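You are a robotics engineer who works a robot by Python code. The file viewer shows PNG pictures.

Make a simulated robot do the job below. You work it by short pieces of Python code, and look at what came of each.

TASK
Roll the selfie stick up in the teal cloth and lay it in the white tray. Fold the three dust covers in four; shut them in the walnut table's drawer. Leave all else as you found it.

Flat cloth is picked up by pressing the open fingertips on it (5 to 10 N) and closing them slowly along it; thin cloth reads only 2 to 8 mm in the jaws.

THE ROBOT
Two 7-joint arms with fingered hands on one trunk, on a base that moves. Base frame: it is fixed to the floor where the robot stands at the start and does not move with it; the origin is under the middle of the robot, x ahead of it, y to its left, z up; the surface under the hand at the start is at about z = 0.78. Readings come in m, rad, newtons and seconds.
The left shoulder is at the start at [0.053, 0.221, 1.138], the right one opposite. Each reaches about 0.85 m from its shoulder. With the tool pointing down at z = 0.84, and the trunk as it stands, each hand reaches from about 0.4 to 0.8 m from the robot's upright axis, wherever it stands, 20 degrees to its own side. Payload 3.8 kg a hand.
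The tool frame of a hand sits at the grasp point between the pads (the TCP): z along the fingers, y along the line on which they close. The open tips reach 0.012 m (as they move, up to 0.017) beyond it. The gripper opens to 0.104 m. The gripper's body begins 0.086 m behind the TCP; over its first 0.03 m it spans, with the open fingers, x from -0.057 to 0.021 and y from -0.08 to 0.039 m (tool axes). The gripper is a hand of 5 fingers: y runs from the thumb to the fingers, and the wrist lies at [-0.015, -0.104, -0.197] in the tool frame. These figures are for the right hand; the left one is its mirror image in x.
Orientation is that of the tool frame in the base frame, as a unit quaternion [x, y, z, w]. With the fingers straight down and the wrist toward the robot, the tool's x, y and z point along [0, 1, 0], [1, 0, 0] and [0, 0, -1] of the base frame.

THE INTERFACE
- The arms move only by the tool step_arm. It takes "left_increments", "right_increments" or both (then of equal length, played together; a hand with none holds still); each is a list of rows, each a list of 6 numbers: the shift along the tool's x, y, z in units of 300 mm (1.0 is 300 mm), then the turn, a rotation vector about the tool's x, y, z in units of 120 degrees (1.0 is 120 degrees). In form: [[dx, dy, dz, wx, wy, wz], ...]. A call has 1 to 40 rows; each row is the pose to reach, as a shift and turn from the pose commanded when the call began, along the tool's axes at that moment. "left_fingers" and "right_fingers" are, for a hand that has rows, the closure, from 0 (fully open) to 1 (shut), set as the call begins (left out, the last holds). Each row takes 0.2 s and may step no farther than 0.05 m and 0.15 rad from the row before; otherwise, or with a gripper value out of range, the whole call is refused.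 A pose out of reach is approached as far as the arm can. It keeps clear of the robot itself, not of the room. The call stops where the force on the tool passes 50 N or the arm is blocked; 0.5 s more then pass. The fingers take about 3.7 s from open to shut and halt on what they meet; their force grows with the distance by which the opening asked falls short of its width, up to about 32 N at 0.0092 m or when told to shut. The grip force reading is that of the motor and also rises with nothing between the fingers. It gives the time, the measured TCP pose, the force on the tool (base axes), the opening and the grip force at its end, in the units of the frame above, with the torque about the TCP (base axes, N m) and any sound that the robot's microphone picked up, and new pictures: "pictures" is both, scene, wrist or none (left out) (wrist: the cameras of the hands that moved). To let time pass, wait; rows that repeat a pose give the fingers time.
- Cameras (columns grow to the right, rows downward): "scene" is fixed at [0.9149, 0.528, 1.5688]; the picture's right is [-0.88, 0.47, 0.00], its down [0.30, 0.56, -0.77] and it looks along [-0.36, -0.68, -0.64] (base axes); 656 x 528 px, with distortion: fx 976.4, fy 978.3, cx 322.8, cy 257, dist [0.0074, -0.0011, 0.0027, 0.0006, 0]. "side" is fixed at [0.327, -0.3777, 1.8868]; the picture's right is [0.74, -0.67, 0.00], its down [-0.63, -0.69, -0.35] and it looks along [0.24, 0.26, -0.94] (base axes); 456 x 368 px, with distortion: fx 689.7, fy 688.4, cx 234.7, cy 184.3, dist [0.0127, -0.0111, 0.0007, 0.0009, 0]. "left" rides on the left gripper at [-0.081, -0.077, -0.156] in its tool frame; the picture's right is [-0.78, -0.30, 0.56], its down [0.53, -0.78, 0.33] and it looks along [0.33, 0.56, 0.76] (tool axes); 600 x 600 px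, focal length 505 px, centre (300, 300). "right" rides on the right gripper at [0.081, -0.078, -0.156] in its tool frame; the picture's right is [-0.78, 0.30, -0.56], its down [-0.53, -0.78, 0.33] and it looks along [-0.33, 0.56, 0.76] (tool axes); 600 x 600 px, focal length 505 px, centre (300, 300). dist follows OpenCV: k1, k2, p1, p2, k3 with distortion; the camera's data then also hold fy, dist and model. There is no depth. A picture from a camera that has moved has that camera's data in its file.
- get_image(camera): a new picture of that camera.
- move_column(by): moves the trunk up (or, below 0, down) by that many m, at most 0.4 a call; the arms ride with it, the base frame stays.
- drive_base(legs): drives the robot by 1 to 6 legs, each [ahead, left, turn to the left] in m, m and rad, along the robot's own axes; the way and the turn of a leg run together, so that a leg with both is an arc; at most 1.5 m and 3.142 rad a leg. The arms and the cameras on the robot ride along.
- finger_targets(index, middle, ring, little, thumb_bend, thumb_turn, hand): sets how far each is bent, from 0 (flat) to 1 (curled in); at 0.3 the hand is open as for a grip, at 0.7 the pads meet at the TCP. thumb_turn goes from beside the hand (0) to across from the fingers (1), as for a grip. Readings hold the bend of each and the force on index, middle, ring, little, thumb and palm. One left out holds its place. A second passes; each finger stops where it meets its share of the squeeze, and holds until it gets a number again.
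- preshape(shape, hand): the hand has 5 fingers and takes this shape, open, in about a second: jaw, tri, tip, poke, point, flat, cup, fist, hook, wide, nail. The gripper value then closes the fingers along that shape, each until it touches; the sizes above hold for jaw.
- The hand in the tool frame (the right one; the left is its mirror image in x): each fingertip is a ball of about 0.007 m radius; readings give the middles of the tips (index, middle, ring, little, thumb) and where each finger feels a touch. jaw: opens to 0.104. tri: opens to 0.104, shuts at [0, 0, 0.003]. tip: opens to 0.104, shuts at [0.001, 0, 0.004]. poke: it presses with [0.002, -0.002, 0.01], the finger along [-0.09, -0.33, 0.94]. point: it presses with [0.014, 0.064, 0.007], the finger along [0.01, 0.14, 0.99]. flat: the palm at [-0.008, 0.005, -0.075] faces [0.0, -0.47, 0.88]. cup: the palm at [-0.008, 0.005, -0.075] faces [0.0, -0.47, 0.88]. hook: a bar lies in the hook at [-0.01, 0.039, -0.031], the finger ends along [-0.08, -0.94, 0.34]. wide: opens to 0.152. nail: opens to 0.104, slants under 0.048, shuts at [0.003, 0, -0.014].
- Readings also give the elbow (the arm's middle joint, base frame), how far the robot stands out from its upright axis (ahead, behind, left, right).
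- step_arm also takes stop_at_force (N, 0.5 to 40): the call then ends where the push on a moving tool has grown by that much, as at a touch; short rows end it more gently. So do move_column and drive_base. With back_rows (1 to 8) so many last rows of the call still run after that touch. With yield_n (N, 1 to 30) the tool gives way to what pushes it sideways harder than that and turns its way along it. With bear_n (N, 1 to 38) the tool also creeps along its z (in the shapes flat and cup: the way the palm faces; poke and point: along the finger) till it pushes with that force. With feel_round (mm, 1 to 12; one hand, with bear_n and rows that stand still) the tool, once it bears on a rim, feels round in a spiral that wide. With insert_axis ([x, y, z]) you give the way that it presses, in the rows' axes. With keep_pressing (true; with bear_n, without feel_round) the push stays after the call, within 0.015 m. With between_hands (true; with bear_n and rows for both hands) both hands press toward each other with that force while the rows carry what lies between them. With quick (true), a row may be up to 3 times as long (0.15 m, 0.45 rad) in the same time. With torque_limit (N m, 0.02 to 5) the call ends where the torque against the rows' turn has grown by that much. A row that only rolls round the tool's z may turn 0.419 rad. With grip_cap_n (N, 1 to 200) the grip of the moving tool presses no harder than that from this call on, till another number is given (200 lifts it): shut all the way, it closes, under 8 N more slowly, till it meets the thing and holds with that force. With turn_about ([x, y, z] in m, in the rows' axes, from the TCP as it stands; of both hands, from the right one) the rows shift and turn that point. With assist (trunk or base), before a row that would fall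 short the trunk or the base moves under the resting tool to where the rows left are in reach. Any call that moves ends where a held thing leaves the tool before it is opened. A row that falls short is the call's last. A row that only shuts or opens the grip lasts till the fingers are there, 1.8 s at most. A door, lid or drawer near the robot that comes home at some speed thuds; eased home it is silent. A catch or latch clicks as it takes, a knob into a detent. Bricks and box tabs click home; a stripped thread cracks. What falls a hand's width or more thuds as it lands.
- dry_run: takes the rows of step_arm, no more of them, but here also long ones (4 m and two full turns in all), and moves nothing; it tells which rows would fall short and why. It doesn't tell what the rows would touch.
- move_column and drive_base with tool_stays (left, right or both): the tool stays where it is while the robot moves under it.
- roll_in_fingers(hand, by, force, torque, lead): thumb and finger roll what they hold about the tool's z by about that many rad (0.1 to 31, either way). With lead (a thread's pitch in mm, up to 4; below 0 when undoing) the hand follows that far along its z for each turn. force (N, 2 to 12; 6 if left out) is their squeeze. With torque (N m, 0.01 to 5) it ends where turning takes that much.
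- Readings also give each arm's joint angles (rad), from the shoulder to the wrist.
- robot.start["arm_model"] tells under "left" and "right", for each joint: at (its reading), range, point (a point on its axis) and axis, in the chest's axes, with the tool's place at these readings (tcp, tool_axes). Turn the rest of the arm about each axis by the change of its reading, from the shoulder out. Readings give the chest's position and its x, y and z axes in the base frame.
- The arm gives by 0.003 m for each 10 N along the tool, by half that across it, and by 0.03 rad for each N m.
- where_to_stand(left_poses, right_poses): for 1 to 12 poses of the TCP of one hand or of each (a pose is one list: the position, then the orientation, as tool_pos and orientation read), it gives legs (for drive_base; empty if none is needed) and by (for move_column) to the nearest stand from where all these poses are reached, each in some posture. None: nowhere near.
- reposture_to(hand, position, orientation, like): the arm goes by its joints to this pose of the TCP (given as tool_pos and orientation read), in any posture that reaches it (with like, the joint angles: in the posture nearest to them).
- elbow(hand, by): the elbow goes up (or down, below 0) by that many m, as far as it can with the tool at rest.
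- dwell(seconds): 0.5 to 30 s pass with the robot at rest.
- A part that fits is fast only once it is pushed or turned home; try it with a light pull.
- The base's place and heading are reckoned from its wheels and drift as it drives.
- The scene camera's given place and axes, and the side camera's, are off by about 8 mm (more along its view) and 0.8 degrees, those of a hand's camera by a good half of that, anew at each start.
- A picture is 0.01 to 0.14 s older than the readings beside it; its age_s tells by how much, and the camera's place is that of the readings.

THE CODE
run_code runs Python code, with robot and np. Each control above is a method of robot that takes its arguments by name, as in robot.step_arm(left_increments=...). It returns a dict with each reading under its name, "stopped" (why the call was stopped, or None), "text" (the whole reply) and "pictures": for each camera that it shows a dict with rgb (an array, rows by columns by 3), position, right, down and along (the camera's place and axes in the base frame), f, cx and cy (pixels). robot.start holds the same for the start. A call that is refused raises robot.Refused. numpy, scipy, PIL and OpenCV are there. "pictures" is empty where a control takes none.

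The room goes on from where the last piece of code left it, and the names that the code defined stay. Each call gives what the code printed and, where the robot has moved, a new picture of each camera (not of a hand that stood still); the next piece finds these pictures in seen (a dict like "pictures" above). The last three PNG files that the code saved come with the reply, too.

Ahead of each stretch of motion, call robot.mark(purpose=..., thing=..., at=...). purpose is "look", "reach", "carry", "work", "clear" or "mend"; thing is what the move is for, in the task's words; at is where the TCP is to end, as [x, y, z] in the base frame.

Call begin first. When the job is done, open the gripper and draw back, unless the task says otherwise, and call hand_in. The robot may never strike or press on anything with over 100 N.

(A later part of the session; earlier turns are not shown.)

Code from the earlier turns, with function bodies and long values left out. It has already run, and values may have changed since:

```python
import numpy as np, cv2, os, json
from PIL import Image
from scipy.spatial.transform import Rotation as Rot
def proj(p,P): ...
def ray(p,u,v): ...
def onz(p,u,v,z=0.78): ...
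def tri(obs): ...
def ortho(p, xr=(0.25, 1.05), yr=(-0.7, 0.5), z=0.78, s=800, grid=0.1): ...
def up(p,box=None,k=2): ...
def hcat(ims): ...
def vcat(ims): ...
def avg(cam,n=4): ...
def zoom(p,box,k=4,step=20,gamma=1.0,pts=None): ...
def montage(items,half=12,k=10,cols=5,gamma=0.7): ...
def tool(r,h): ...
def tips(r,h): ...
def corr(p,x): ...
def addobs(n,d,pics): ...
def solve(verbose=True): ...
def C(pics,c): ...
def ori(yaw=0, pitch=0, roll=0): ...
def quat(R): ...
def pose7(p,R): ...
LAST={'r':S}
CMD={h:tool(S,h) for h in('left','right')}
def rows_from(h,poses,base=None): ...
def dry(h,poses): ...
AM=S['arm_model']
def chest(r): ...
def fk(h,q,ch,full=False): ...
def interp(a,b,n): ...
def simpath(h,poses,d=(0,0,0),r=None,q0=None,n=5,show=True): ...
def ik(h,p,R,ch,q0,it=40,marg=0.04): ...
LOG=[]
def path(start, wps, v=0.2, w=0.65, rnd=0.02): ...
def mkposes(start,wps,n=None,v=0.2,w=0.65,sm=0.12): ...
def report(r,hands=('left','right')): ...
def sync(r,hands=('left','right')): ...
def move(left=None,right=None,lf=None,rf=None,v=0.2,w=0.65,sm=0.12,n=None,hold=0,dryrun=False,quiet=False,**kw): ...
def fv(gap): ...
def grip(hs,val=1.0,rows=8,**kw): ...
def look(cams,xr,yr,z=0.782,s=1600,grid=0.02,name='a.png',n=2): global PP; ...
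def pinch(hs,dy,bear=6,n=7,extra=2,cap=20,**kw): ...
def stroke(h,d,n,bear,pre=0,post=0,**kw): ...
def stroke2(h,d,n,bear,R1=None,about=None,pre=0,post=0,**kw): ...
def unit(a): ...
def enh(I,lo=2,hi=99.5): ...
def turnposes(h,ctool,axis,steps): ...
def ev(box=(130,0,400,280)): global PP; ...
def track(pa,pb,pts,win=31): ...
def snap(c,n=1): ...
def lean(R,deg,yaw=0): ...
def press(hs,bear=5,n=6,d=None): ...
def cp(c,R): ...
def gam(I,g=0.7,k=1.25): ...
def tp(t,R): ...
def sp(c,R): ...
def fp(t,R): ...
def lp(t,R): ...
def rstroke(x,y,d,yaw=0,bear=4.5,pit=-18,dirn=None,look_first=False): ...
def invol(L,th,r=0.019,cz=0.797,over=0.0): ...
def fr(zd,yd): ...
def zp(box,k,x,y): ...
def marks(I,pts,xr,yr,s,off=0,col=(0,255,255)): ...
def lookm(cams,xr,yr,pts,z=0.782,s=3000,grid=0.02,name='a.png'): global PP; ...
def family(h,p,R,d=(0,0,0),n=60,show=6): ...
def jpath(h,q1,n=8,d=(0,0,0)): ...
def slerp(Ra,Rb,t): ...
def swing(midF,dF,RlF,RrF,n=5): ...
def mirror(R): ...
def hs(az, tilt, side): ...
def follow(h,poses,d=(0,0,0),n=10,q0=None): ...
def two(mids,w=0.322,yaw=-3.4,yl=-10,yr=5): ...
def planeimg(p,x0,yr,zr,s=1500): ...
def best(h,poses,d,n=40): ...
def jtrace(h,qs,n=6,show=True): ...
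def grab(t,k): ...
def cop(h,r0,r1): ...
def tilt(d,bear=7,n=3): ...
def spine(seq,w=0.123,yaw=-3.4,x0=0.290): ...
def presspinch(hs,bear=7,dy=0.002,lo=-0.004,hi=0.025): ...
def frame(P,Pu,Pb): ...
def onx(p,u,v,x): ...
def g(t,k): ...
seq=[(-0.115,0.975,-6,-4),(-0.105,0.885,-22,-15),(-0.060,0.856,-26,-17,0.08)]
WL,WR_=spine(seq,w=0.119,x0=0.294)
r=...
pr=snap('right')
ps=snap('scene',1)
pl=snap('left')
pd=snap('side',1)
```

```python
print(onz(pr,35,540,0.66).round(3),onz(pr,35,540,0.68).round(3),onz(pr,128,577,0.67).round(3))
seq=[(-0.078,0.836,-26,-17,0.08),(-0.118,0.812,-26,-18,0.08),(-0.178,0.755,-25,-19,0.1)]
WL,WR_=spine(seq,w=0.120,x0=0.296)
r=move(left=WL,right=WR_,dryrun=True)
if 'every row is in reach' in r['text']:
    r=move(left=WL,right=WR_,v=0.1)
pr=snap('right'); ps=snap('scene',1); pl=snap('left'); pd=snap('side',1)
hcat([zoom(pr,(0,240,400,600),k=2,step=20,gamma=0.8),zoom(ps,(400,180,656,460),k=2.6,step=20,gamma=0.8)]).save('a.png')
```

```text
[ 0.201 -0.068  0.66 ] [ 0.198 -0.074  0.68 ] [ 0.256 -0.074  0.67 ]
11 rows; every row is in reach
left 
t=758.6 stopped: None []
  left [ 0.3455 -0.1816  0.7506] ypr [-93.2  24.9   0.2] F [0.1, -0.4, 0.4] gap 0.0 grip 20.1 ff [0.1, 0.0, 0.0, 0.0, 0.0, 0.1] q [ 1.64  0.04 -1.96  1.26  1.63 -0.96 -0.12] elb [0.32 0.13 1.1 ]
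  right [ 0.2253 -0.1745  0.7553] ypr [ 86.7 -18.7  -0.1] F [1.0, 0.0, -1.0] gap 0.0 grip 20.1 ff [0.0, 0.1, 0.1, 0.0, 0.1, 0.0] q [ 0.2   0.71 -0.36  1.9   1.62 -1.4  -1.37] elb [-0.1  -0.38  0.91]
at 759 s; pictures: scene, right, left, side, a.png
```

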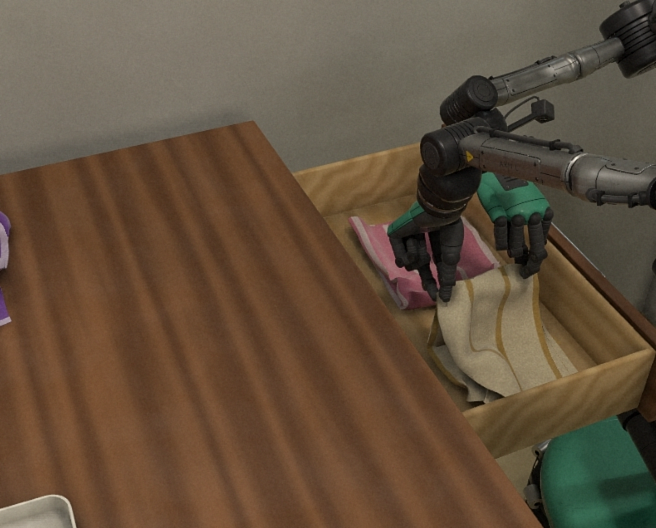

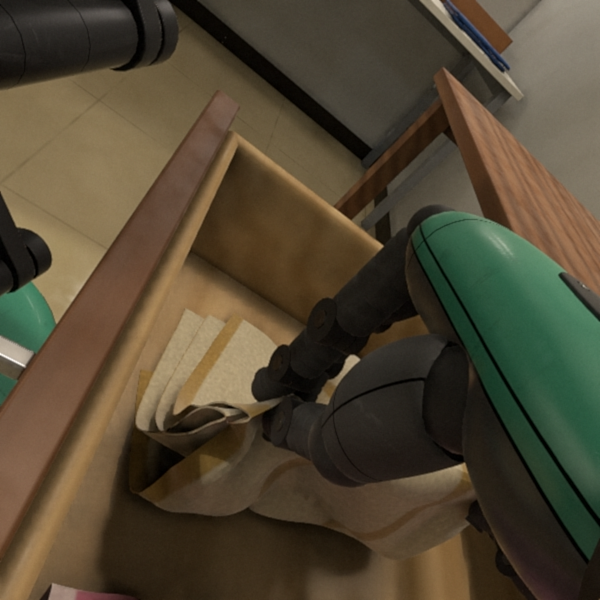

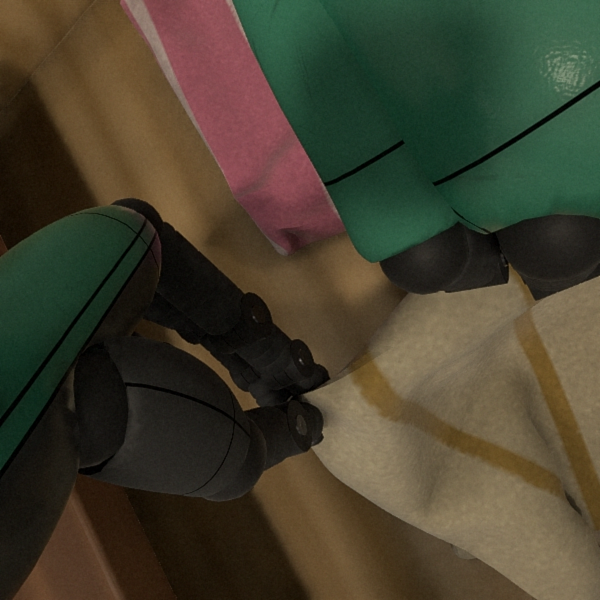

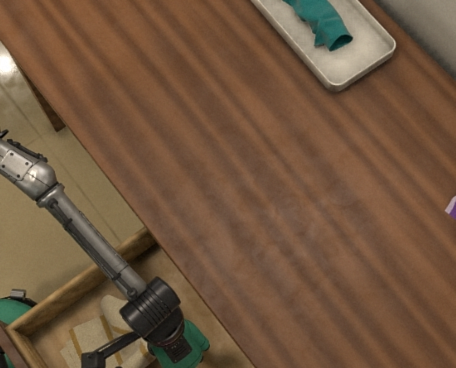

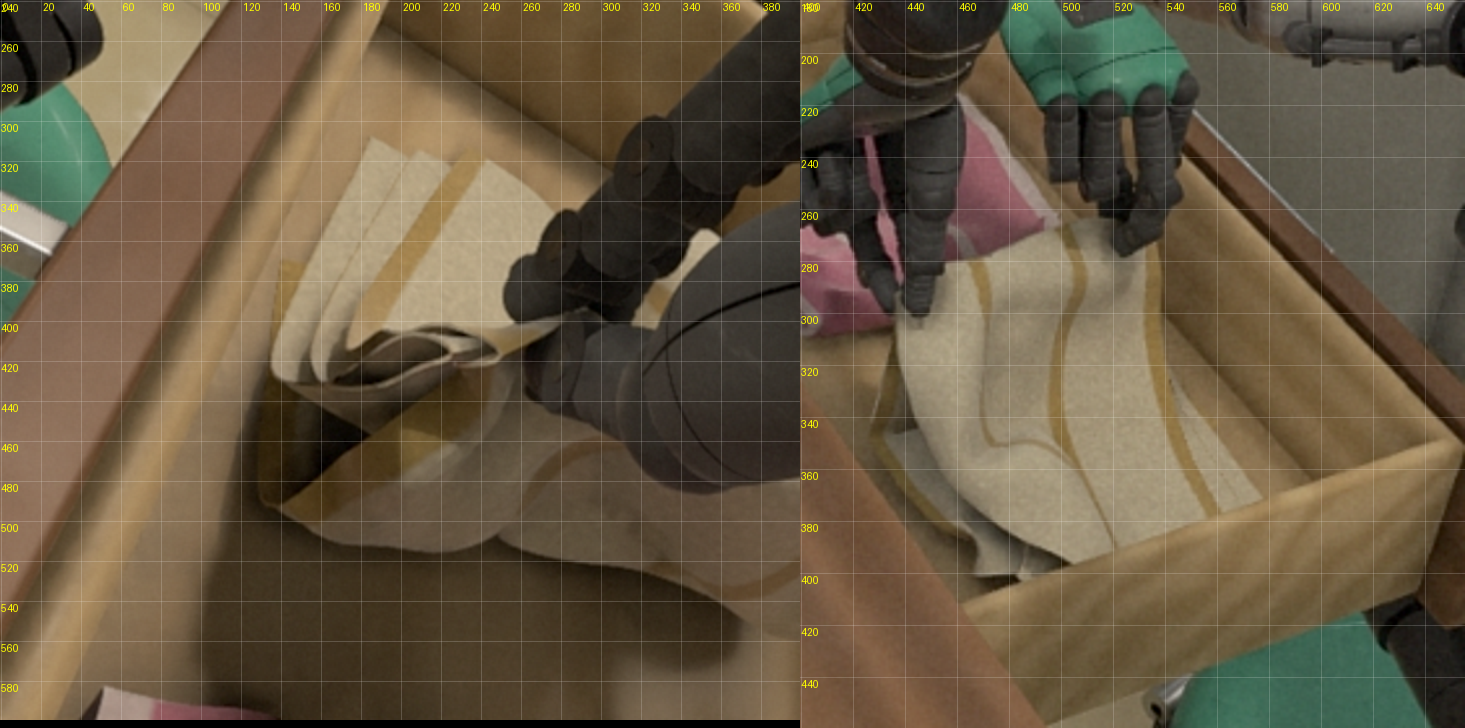

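```python
seq=[(-0.222,0.715,-25,-19,0.08),(-0.243,0.688,-25,-19,0.06)]
WL,WR_=spine(seq,w=0.121,x0=0.300)
r=move(left=WL,right=WR_,dryrun=True)
if 'every row is in reach' in r['text']:
    r=move(left=WL,right=WR_,v=0.1)
pr=snap('right'); ps=snap('scene',1); pl=snap('left'); pd=snap('side',1)
hcat([zoom(pr,(100,160,500,560),k=2,step=20,gamma=0.8),zoom(ps,(360,180,616,460),k=2.8,step=20,gamma=0.8)]).save('a.png')
```

```text
9 rows; every row is in reach
left 
t=760.7 stopped: None []
  left [ 0.3452 -0.2473  0.6833] ypr [-93.3  25.    0.1] F [-0.3, -0.4, 0.2] gap 0.0 grip 19.7 ff [0.0, 0.1, 0.0, 0.0, 0.1, 0.0] q [ 1.28 -0.29 -1.67  0.63  1.36 -1.05 -0.39] elb [0.24 0.05 1.02]
  right [ 0.2254 -0.2403  0.6881] ypr [ 86.7 -18.7  -0.1] F [0.8, 0.1, -0.4] gap 0.0 grip 20.1 ff [0.0, 0.0, 0.0, 0.0, 0.0, 0.0] q [ 0.22  0.7  -0.35  1.6   1.67 -1.44 -1.66] elb [-0.09 -0.38  0.91]
at 761 s; pictures: scene, right, left, side, a.png
```

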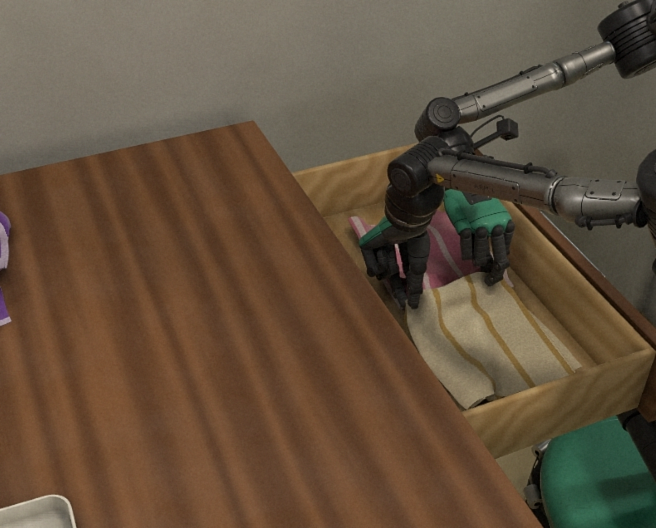

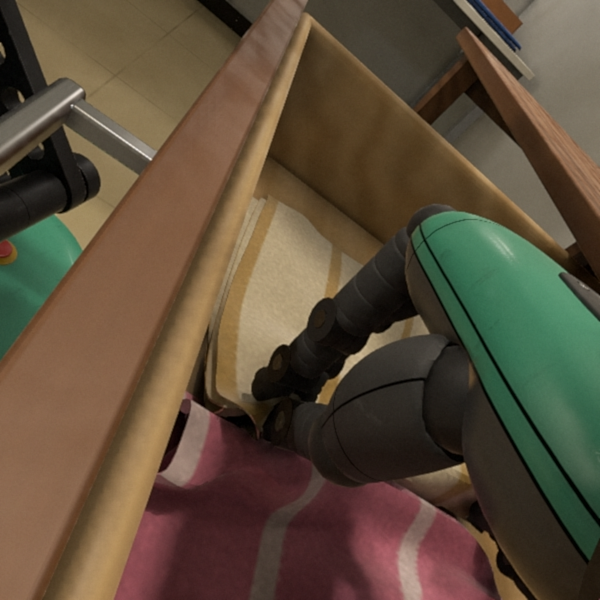

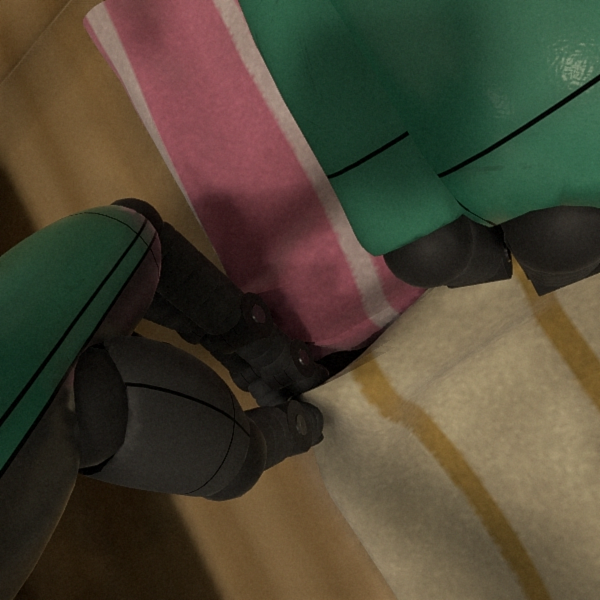

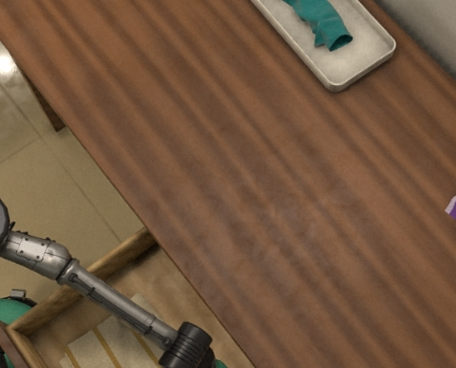

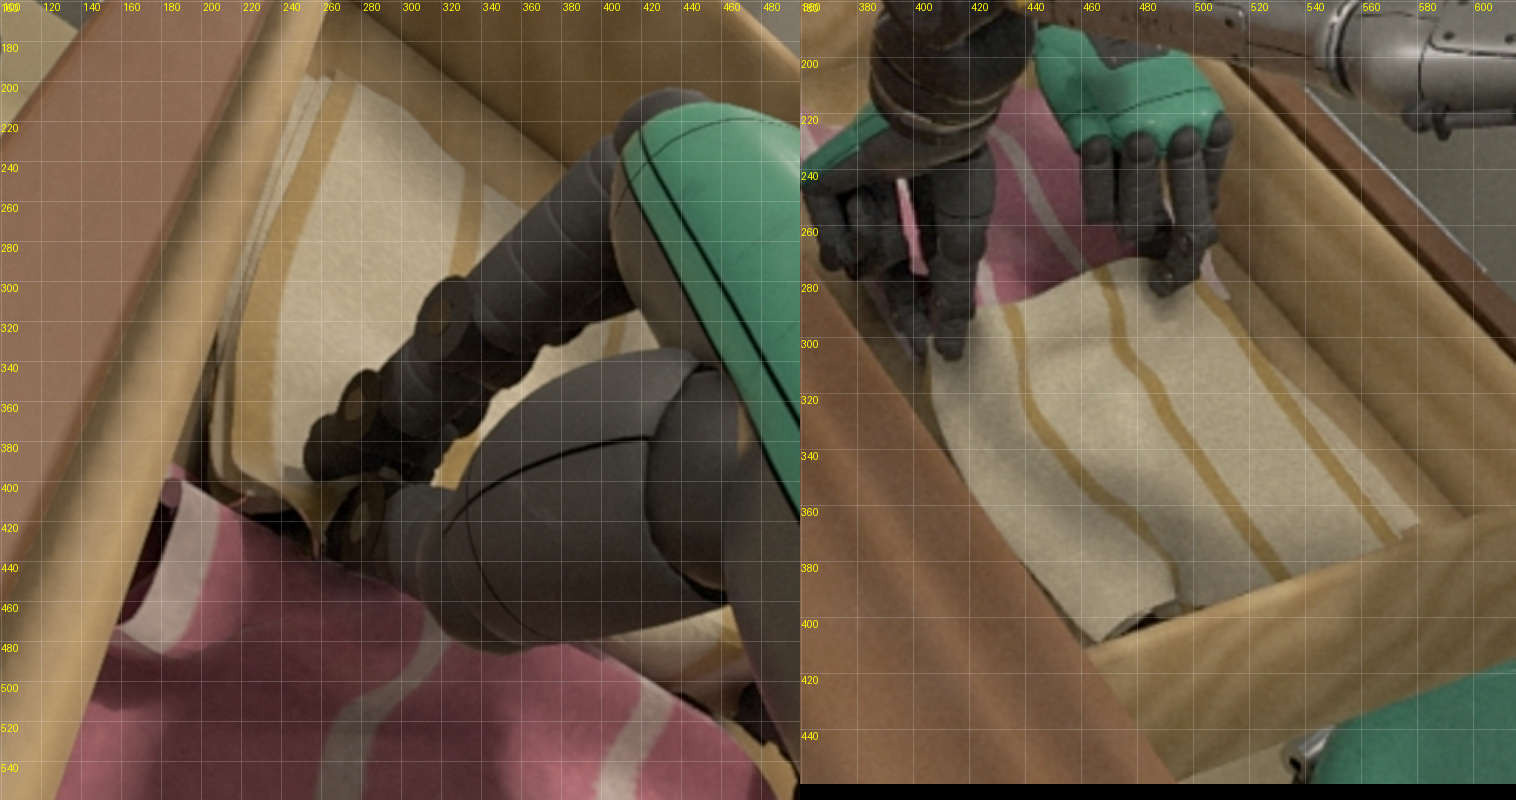

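```python
WL,WR_=spine([(-0.236,0.680,-25,-19,0.03)],w=0.121,x0=0.300)
r=move(left=WL,right=WR_,v=0.04,stop_at_force=4)
robot.mark(purpose='clear',thing='yellow dust cover',at=[0.40,0.05,0.93])
r=grip(['left','right'],fv(0.024),rows=4)
def relw(x,y,z,yaw,pitch,roll=0,b=None):
    b=b if b is not None else np.array(eval(g(LAST['r']['text'],'robot x, y, heading')))
    c,s=np.cos(b[2]),np.sin(b[2])
    return (np.array([b[0]+c*x-s*y,b[1]+s*x+c*y,z]),ori(yaw+np.degrees(b[2]),pitch,roll))
pL,RL=CMD['left']; pR,RR=CMD['right']
WL=[(pL-RL[:,2]*0.04,RL,0.08),(pL-RL[:,2]*0.04+[0,0.04,0.10],slerp(RL,ori(-90,0),0.6)),(np.array([0.40,-0.03,0.90]),ori(-75,-5)),relw(0.47,0.22,0.93,-40,-20)]
WR_=[(pR-RR[:,2]*0.04,RR,0.08),(pR-RR[:,2]*0.04+[0,0.0,0.10],slerp(RR,ori(80,0),0.6)),(np.array([0.28,-0.30,0.89]),ori(45,-3)),relw(0.50,-0.28,0.90,15,0)]
simpath('left',[w[:2] for w in WL]); simpath('right',[w[:2] for w in WR_])
r=move(left=WL,right=WR_,dryrun=True)
```

```text
t=762.3 stopped: None []
  left [ 0.3459 -0.2402  0.6755] ypr [-93.2  25.    0.2] F [-1.3, -0.7, 0.4] gap 0.0 grip 19.9 ff [0.0, 0.1, 0.1, 0.0, 0.0, 0.0] q [ 1.27 -0.27 -1.68  0.66  1.35 -1.04 -0.38] elb [0.25 0.06 1.01]
  right [ 0.2251 -0.233   0.6809] ypr [ 86.6 -18.6  -0.3] F [1.8, -0.4, 1.3] gap 0.0 grip 20.0 ff [0.1, 0.0, 0.0, 0.1, 0.0, 0.0] q [ 0.22  0.69 -0.36  1.59  1.65 -1.43 -1.66] elb [-0.09 -0.38  0.91]
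t=764.2 stopped: None []
  left [ 0.3463 -0.2401  0.6756] ypr [-93.2  25.    0.2] F [0.1, -0.4, 0.6] gap 0.0258 grip 0.1 ff [0.0, 0.1, 0.1, 0.1, 0.0, 0.0] q [ 1.27 -0.27 -1.68  0.66  1.36 -1.04 -0.38] elb [0.25 0.06 1.01]
  right [ 0.2252 -0.2328  0.6803] ypr [ 86.7 -18.6  -0.2] F [0.2, -0.4, -0.7] gap 0.0258 grip 0.0 ff [0.1, 0.1, 0.0, 0.0, 0.0, 0.0] q [ 0.21  0.69 -0.36  1.59  1.65 -1.43 -1.66] elb [-0.09 -0.38  0.91]
   left [ 0.345 -0.256  0.712] err 0.000 0.00 (max 0.000 0.00) q [ 1.28 -0.3  -1.55  0.67  1.26 -1.14 -0.37] elbow [0.24 0.05 1.02] wrist [ 0.36 -0.25  0.94]
   left [ 0.345 -0.216  0.812] err 0.000 0.00 (max 0.000 0.00) q [ 1.33  0.19 -1.42  1.44  1.23 -1.12 -0.11] elbow [0.31 0.18 1.03] wrist [ 0.36 -0.15  1.02]
   left [ 0.4  -0.03  0.9 ] err 0.000 0.00 (max 0.000 0.00) q [ 1.24  0.98 -1.18  2.06  1.34 -0.94 -0.02] elbow [0.27 0.4  1.06] wrist [0.38 0.09 1.09]
   left [0.439 0.11  0.93 ] err 0.000 0.00 (max 0.000 0.00) q [ 1.05  1.59 -1.09  2.24  1.54 -0.42 -0.09] elbow [0.15 0.5  1.13] wrist [0.36 0.26 1.08]
   right [ 0.224 -0.245  0.718] err 0.000 0.00 (max 0.000 0.00) q [ 0.25  0.81 -0.39  1.67  1.77 -1.41 -1.61] elbow [-0.09 -0.41  0.93] wrist [ 0.23 -0.41  0.87]
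   right [ 0.224 -0.245  0.818] err 0.000 0.00 (max 0.000 0.00) q [ 0.33  1.03 -0.38  2.03  1.74 -1.35 -1.19] elbow [-0.1  -0.45  0.98] wrist [ 0.22 -0.38  1.  ]
   right [ 0.28 -0.3   0.89] err 0.000 0.00 (max 0.000 0.00) q [ 0.38  1.2  -0.25  2.13  1.57 -1.12 -0.5 ] elbow [-0.11 -0.47  1.03] wrist [ 0.21 -0.39  1.08]
   right [ 0.329 -0.379  0.9  ] err 0.000 0.00 (max 0.000 0.00) q [ 0.52  1.17 -0.34  2.09  1.04 -1.19  0.38] elbow [-0.09 -0.47  1.03] wrist [ 0.22 -0.39  1.1 ]
19 rows; every row is in reach
left
at 764 s; pictures: scene, right, left, side
```

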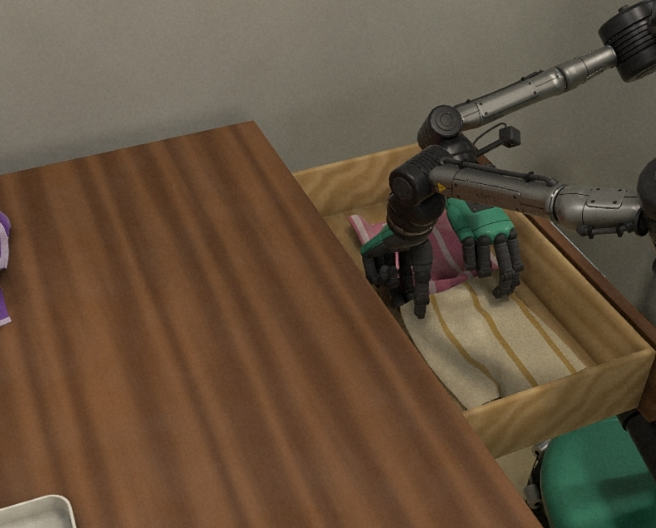

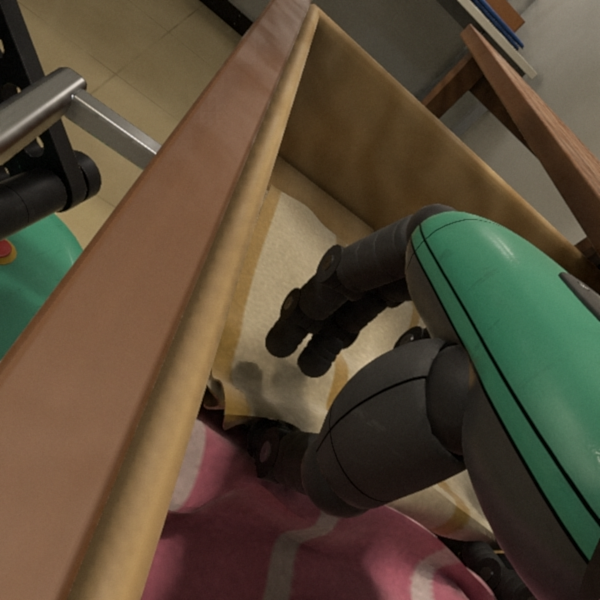

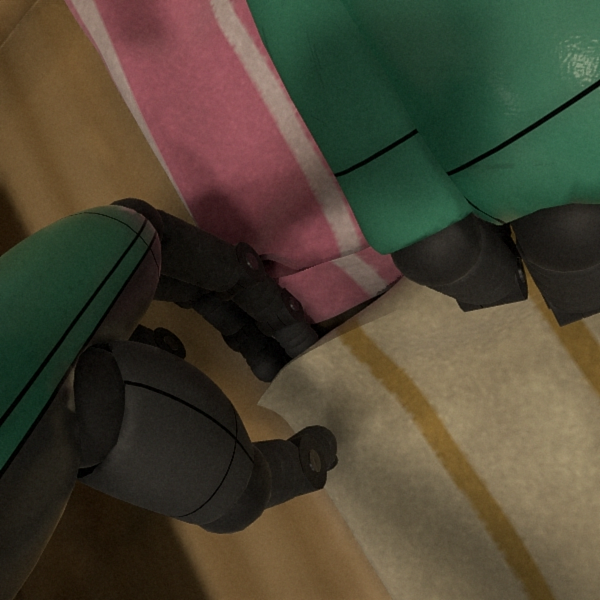

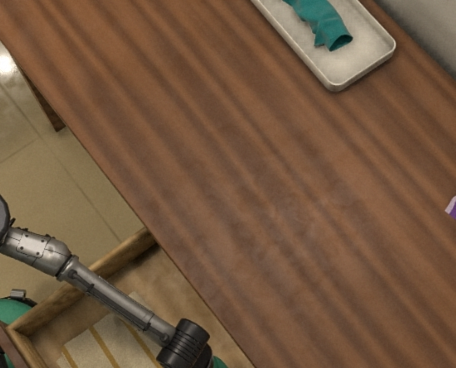

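```python
WL[0]=(pL+[0,-0.009,0.04],RL,0.06); WR_[0]=(pR+[0,-0.007,0.04],RR,0.06)
r=move(left=WL,right=WR_,dryrun=True)
if 'every row is in reach' in r['text']:
    r=move(left=WL,right=WR_)
look(['scene','side'],(0.12,0.46),(-0.52,0.04),z=0.665,s=1400,name='a.png')
```

```text
20 rows; every row is in reach
left 
t=768.6 stopped: None []
  left [0.4394 0.1098 0.9297] ypr [-56.2 -20.   -0. ] F [0.1, -0.5, 0.2] gap 0.0258 grip 0.1 ff [0.0, 0.0, 0.0, 0.0, 0.0, 0.0] q [ 1.28  1.59 -1.32  2.24  1.53 -0.42 -0.09] elb [0.15 0.5  1.13]
  right [ 0.3288 -0.3793  0.9003] ypr [-1.5 -0.1  0.1] F [0.4, 0.0, 0.0] gap 0.0258 grip 0.2 ff [0.0, 0.0, 0.0, 0.0, 0.1, 0.0] q [ 0.41  0.97 -0.14  2.09  0.94 -1.35  0.27] elb [-0.08 -0.45  0.98]
at 769 s; pictures: scene, right, left, side, a.png
```

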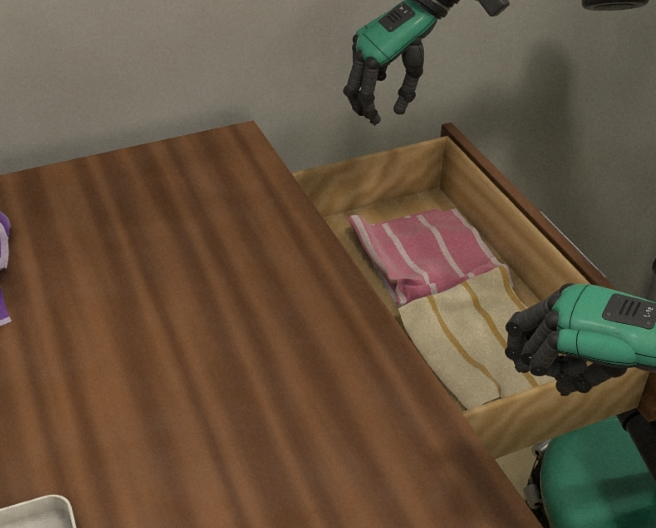

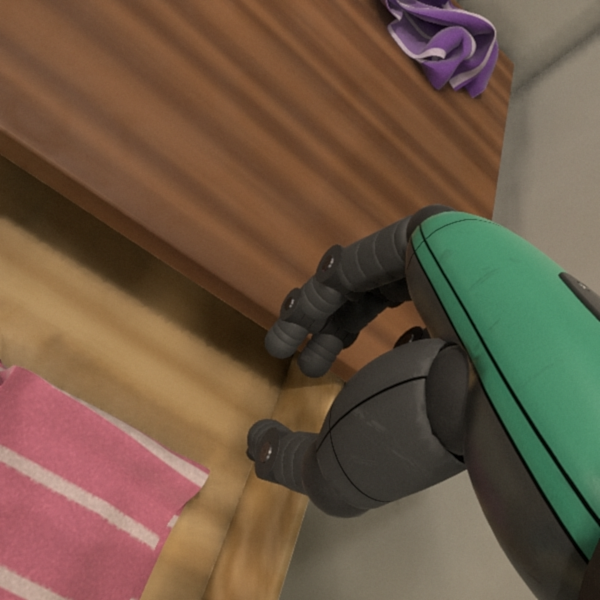

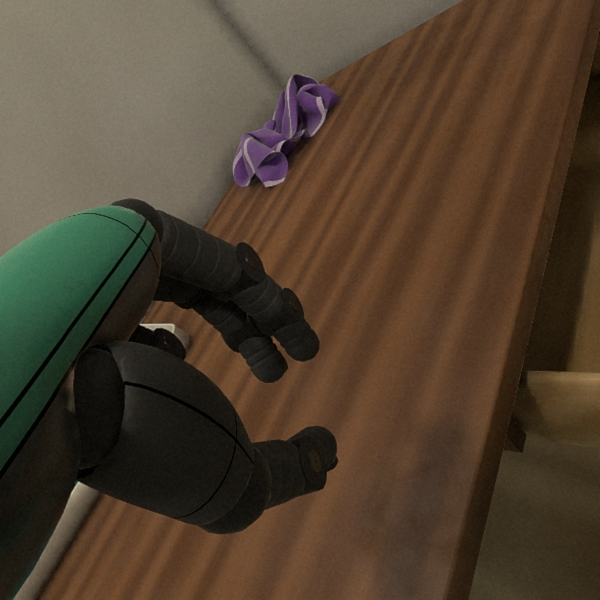

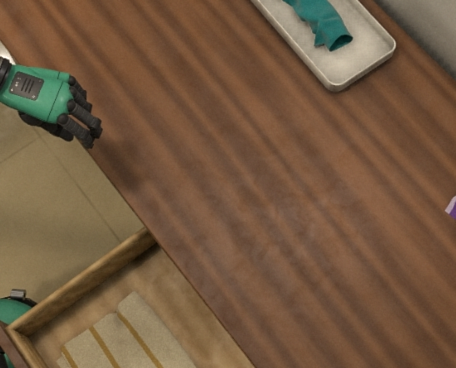

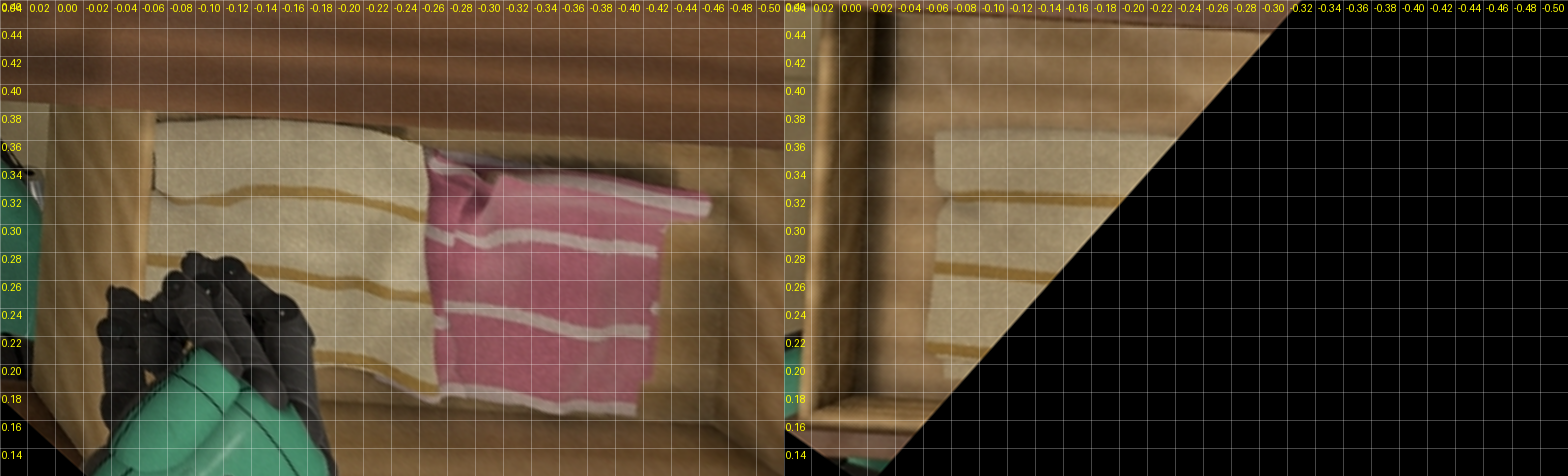

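```python
pl=snap('left',3); pr=snap('right',3); ps=snap('scene',3); pd=snap('side',3)
PA=dict(l=pl,r=pr,s=ps,d=pd)
vcat([hcat([zoom(pl,(220,60,350,200),k=5.5,step=10,gamma=0.7),zoom(pr,(370,0,520,110),k=5.5,step=10,gamma=0.7)]),hcat([zoom(ps,(0,200,60,340),k=4,step=10,gamma=0.7),zoom(pd,(420,180,456,230),k=8,step=10,gamma=0.7),ortho(pl,(0.76,1.04),(-0.62,-0.26),z=0.79,s=2000,grid=0.02)])]).save('a.png')
```

```text
at 769 s; pictures: a.png
```

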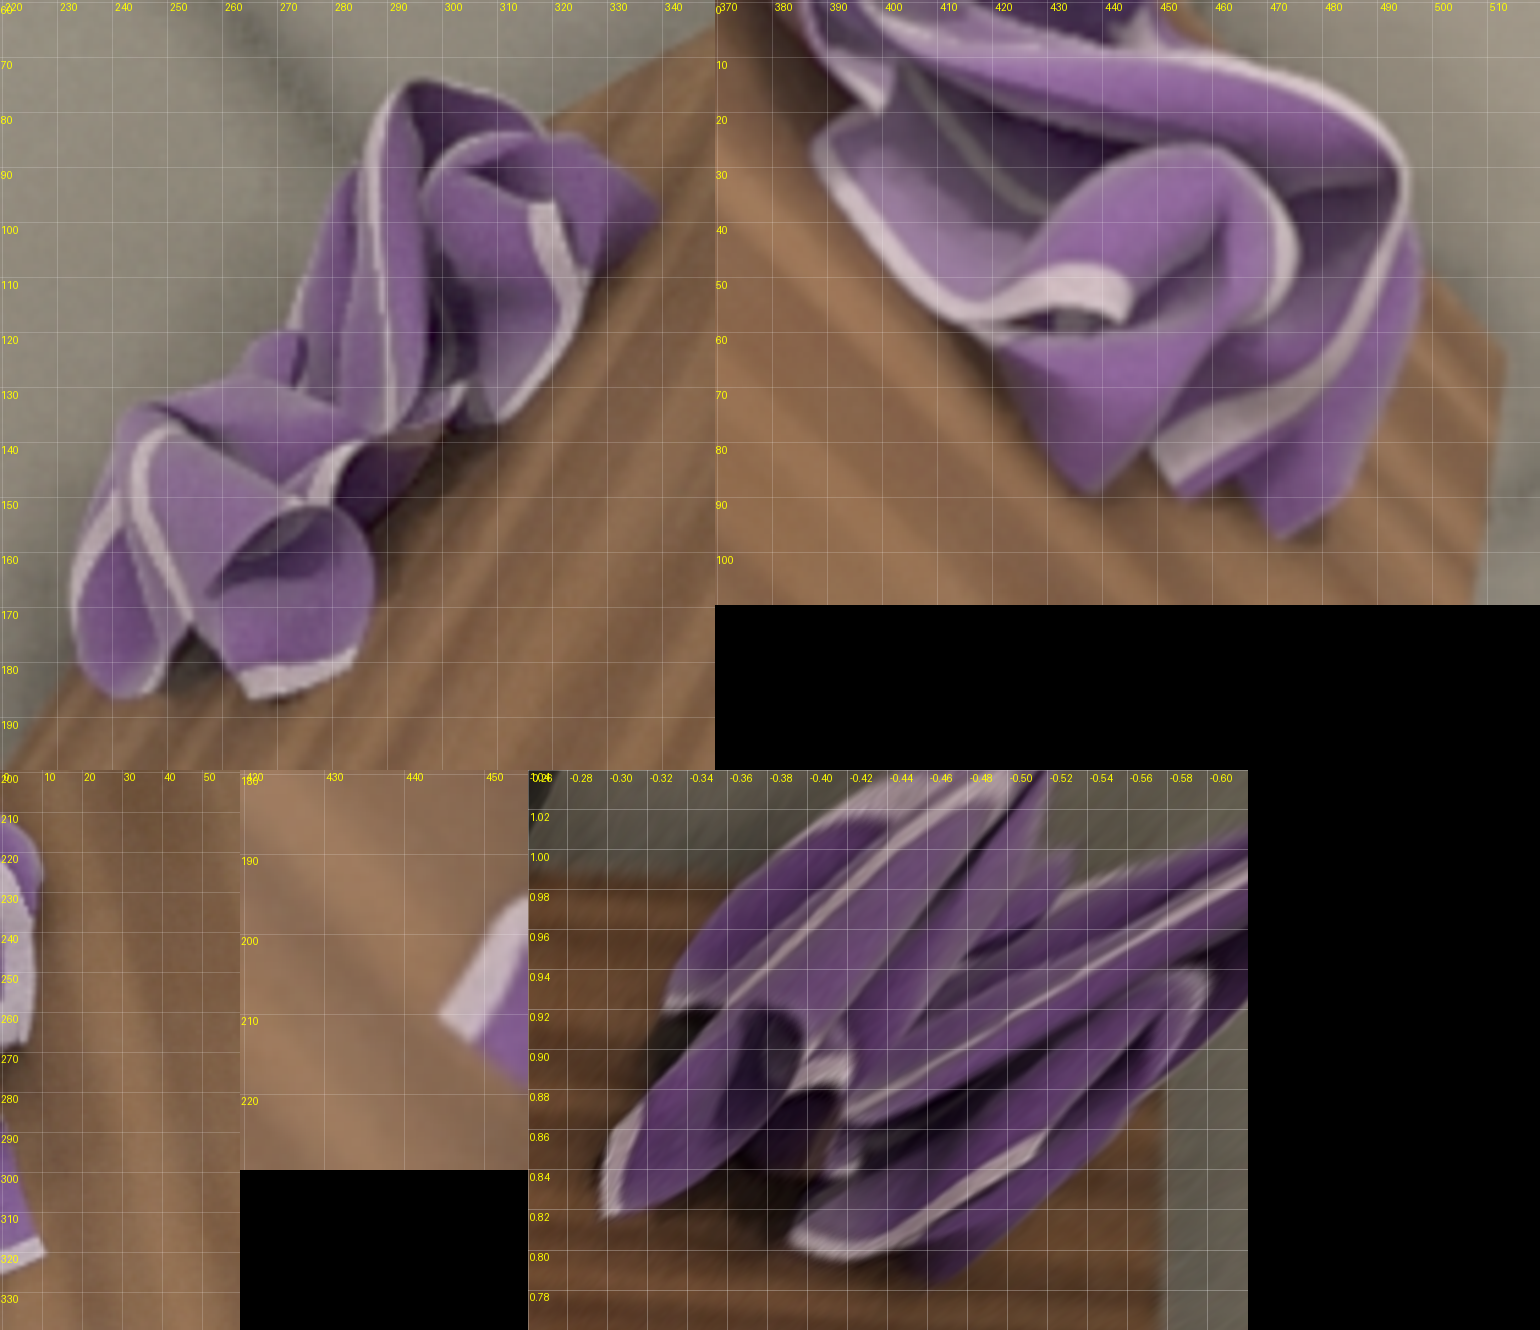

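```python
print(tri([(ps,11,320),(pd,444.5,210)]), tri([(ps,11,320),(pd,444.5,210),(pl,284.5,180)]))
for uv in [(284.5,180),(265,186),(283,177),(262,181),(255,173),(257,167),(287,165)]:
    print(uv,onz(pl,*uv,0.783).round(3),onz(pl,*uv,0.795).round(3))
print(onz(ps,0,325,0.783),onz(ps,0,285,0.783),onz(pd,456,219,0.783),onz(pd,456,195,0.783))
print(LAST['r']['text'].split('trunk travel')[1])
```

```text
(array([ 0.8334, -0.3362,  0.783 ]), [0.2985278018177856, 0.19649800695367556]) (array([ 0.8371, -0.3319,  0.7792]), [6.099430273403522, 2.684456690834176, 6.847552702658633])
(284.5, 180) [ 0.828 -0.311  0.783] [ 0.804 -0.289  0.795]
(265, 186) [ 0.876 -0.317  0.783] [ 0.85  -0.295  0.795]
(283, 177) [ 0.837 -0.321  0.783] [ 0.813 -0.299  0.795]
(262, 181) [ 0.894 -0.335  0.783] [ 0.868 -0.312  0.795]
(255, 173) [ 0.935 -0.37   0.783] [ 0.906 -0.346  0.795]
(257, 167) [ 0.94  -0.387  0.783] [ 0.912 -0.362  0.795]
(287, 165) [ 0.845 -0.351  0.783] [ 0.82  -0.327  0.795]
[ 0.8461 -0.3333  0.783 ] [ 0.8301 -0.401   0.783 ] [ 0.8362 -0.3596  0.783 ] [ 0.868  -0.3312  0.783 ]
 left (down, up): [-0.216, 0.24]
robot x, y, heading: [-0.0734, 0.0297, -0.283]
stands out: [0.56, 0.39, 0.58, 0.54]
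chest position: [-0.0587, 0.0249, 1.1429]
chest axes: [[0.9496, -0.2744, -0.1517], [0.2776, 0.9607, 0.0], [0.1458, -0.0422, 0.9884]]
at 769 s; pictures: none, as the robot has not moved
```

```python
print('foot',onz(pd,60,129,0.0).round(3))
print(sorted(set(g(t,'stands out') for t in LOG if g(t,'stands out')),key=lambda s:eval(s)[0])[:5])
print([min(eval(g(t,'stands out'))[k] for t in LOG if g(t,'stands out')) for k in range(4)])
print(sorted(set((round(eval(g(t,'robot x, y, heading'))[0],2),round(eval(g(t,'robot x, y, heading'))[1],2),round(eval(g(t,'robot x, y, heading'))[2],1)) for t in LOG if g(t,'robot x, y, heading'))))
def chest_at(b,dz=0):
    r=LAST['r']; cp,cR=chest(r); b0=np.array(eval(g(r['text'],'robot x, y, heading')))
    Rz=Rot.from_euler('z',b[2]-b0[2]).as_matrix()
    return (np.array([b[0],b[1],dz])+Rz@(cp-np.array([b0[0],b0[1],0])),Rz@cR)
def simb(h,poses,b,q0=None,n=6,dz=0):
    ch=chest_at(b,dz); q=np.array(LAST['r'][h+'_joint angles'] if q0 is None else q0); cur=fk(h,q,ch); rg=np.array(AM[h]['range'])
    for P in poses:
        P=(np.array(P[0],float),P[1]); me=0;ma=0;mg=9
        for p,R in interp(cur,P,n):
            q,e,a,pts=ik(h,p,R,ch,q,it=30); me=max(me,e);ma=max(ma,a); mg=min(mg,np.min(np.minimum(q-rg[:,0],rg[:,1]-q)))
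        cur=P
        print('  ',h,P[0].round(3),'max err %.3f %.2f mg %.2f'%(me,ma,mg),'q',q.round(2),'elbow',pts[3].round(2),'wrist',pts[5].round(2))
    return q
for b in [(0.20,0.21,0),(0.22,0.205,0),(0.20,0.21,0.15)]:
    print(b); simb('right',[((0.80,-0.27,0.88),ori(-25,-5)),((0.859,-0.359,0.80),ori(-38,0)),((0.859,-0.359,0.793),ori(-38,0)),((0.83,-0.33,1.0),ori(-30,-10))],b)
```

```text
foot [0.528 0.63  0.   ]
['[0.42, 0.33, 0.58, 0.42]', '[0.42, 0.33, 0.58, 0.41]', '[0.44, 0.34, 0.58, 0.52]', '[0.44, 0.34, 0.56, 0.44]', '[0.46, 0.34, 0.55, 0.45]']
[0.42, 0.32, 0.3, 0.29]
[(-0.07, 0.03, -0.3), (-0.07, 0.03, -0.0), (-0.06, 0.2, 0.0), (0.0, 0.0, -0.0), (0.05, 0.2, -0.0), (0.08, 0.15, 0.0), (0.08, 0.22, -0.0), (0.15, -0.0, -0.0), (0.2, 0.0, -0.0)]
(0.2, 0.21, 0)
   right [ 0.8  -0.27  0.88] max err 0.000 0.00 mg 0.49 q [ 0.63  0.94 -0.22  1.54  0.6  -1.22  0.56] elbow [ 0.36 -0.24  0.99] wrist [ 0.68 -0.23  1.07]
   right [ 0.859 -0.359  0.8  ] max err 0.000 0.00 mg 0.60 q [ 1.1   0.67 -0.39  0.64  0.45 -0.96  0.41] elbow [ 0.46 -0.18  1.02] wrist [ 0.77 -0.31  1.  ]
   right [ 0.859 -0.359  0.793] max err 0.000 0.00 mg 0.58 q [ 1.1   0.66 -0.39  0.61  0.45 -0.94  0.41] elbow [ 0.46 -0.18  1.02] wrist [ 0.77 -0.31  0.99]
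   right [ 0.83 -0.33  1.  ] max err 0.000 0.00 mg 0.70 q [ 0.99  0.95 -0.29  1.35  0.6  -1.31  0.46] elbow [ 0.41 -0.24  1.04] wrist [ 0.7  -0.27  1.18]
(0.22, 0.205, 0)
   right [ 0.8  -0.27  0.88] max err 0.000 0.00 mg 0.47 q [ 0.53  0.98 -0.16  1.64  0.62 -1.23  0.61] elbow [ 0.36 -0.26  0.99] wrist [ 0.68 -0.23  1.07]
   right [ 0.859 -0.359  0.8  ] max err 0.000 0.00 mg 0.80 q [ 0.95  0.74 -0.35  0.86  0.48 -1.04  0.49] elbow [ 0.45 -0.21  1.  ] wrist [ 0.77 -0.31  1.  ]
   right [ 0.859 -0.359  0.793] max err 0.000 0.00 mg 0.81 q [ 0.95  0.74 -0.36  0.84  0.48 -1.02  0.49] elbow [ 0.45 -0.2   1.  ] wrist [ 0.77 -0.31  0.99]
   right [ 0.83 -0.33  1.  ] max err 0.000 0.00 mg 0.68 q [ 0.9   1.02 -0.25  1.46  0.64 -1.33  0.51] elbow [ 0.4  -0.26  1.04] wrist [ 0.7  -0.27  1.18]
(0.2, 0.21, 0.15)
   right [ 0.8  -0.27  0.88] max err 0.000 0.00 mg 0.45 q [ 0.18  1.11  0.16  1.65  0.7  -1.17  0.63] elbow [ 0.36 -0.26  1.01] wrist [ 0.68 -0.23  1.07]
   right [ 0.859 -0.359  0.8  ] max err 0.000 0.00 mg 0.85 q [ 0.8   0.9  -0.22  0.88  0.55 -1.02  0.49] elbow [ 0.46 -0.2   1.01] wrist [ 0.77 -0.31  1.  ]
   right [ 0.859 -0.359  0.793] max err 0.000 0.00 mg 0.83 q [ 0.8   0.9  -0.23  0.87  0.55 -1.    0.49] elbow [ 0.46 -0.2   1.  ] wrist [ 0.77 -0.31  0.99]
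   right [ 0.83 -0.33  1.  ] max err 0.000 0.00 mg 0.75 q [ 0.58  1.24 -0.01  1.47  0.77 -1.25  0.56] elbow [ 0.39 -0.26  1.06] wrist [ 0.7  -0.27  1.18]
at 769 s; pictures: none, as the robot has not moved
```

```python
robot.mark(purpose='reach',thing='purple dust cover (corner)',at=[0.859,-0.359,0.80])
r=robot.drive_base(legs=[[0,0.187,0.283],[0.265,0,0]]); LAST['r']=r; sync(r); report(r); print(g(r['text'],'robot x, y, heading'))
if r['stopped'] is None:
    W=[(np.array([0.80,-0.27,0.885]),ori(-25,-3)),(np.array([0.842,-0.345,0.85]),ori(-38,0))]
    r=move(right=W,dryrun=True)
    if 'every row is in reach' in r['text']:
        r=move(right=W,rf=fv(0.032))
pr=snap('right',2); ps=snap('scene',2); pd=snap('side',2)
hcat([Image.fromarray(gam(pr,0.75)) if False else zoom(pr,(0,0,600,600),k=1.4,step=50,gamma=0.75),ortho(pr,(0.78,0.96),(-0.46,-0.28),z=0.783,s=4000,grid=0.02)]).save('a.png')
```

```text
t=772.6 stopped: None []
  left [0.6818 0.4309 0.9302] ypr [-40.1 -20.   -0.2] F [0.4, -0.2, 0.2] gap 0.0258 grip 0.0 ff [0.0, 0.1, 0.1, 0.0, 0.0, 0.0] q [ 1.28  1.58 -1.32  2.24  1.53 -0.42 -0.09] elb [0.29 0.73 1.13]
  right [ 0.7113 -0.0688  0.9009] ypr [14.8 -0.2  0.1] F [0.6, -0.2, -0.2] gap 0.0258 grip 0.0 ff [0.0, 0.0, 0.0, 0.1, 0.1, 0.0] q [ 0.41  0.97 -0.14  2.09  0.94 -1.35  0.27] elb [ 0.34 -0.25  0.98]
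[0.212, 0.213, 0.002]
10 rows; every row is in reach
right 
t=774.9 stopped: None []
  right [ 0.8421 -0.3449  0.8496] ypr [-38.2   0.3  -0.1] F [0.5, 0.1, 0.5] gap 0.0325 grip 0.1 ff [0.0, 0.0, 0.0, 0.0, 0.0, 0.0] q [ 0.92  0.77 -0.26  1.04  0.45 -1.2   0.49] elb [ 0.44 -0.21  1.  ]
at 775 s; pictures: scene, right, left, side, a.png
```

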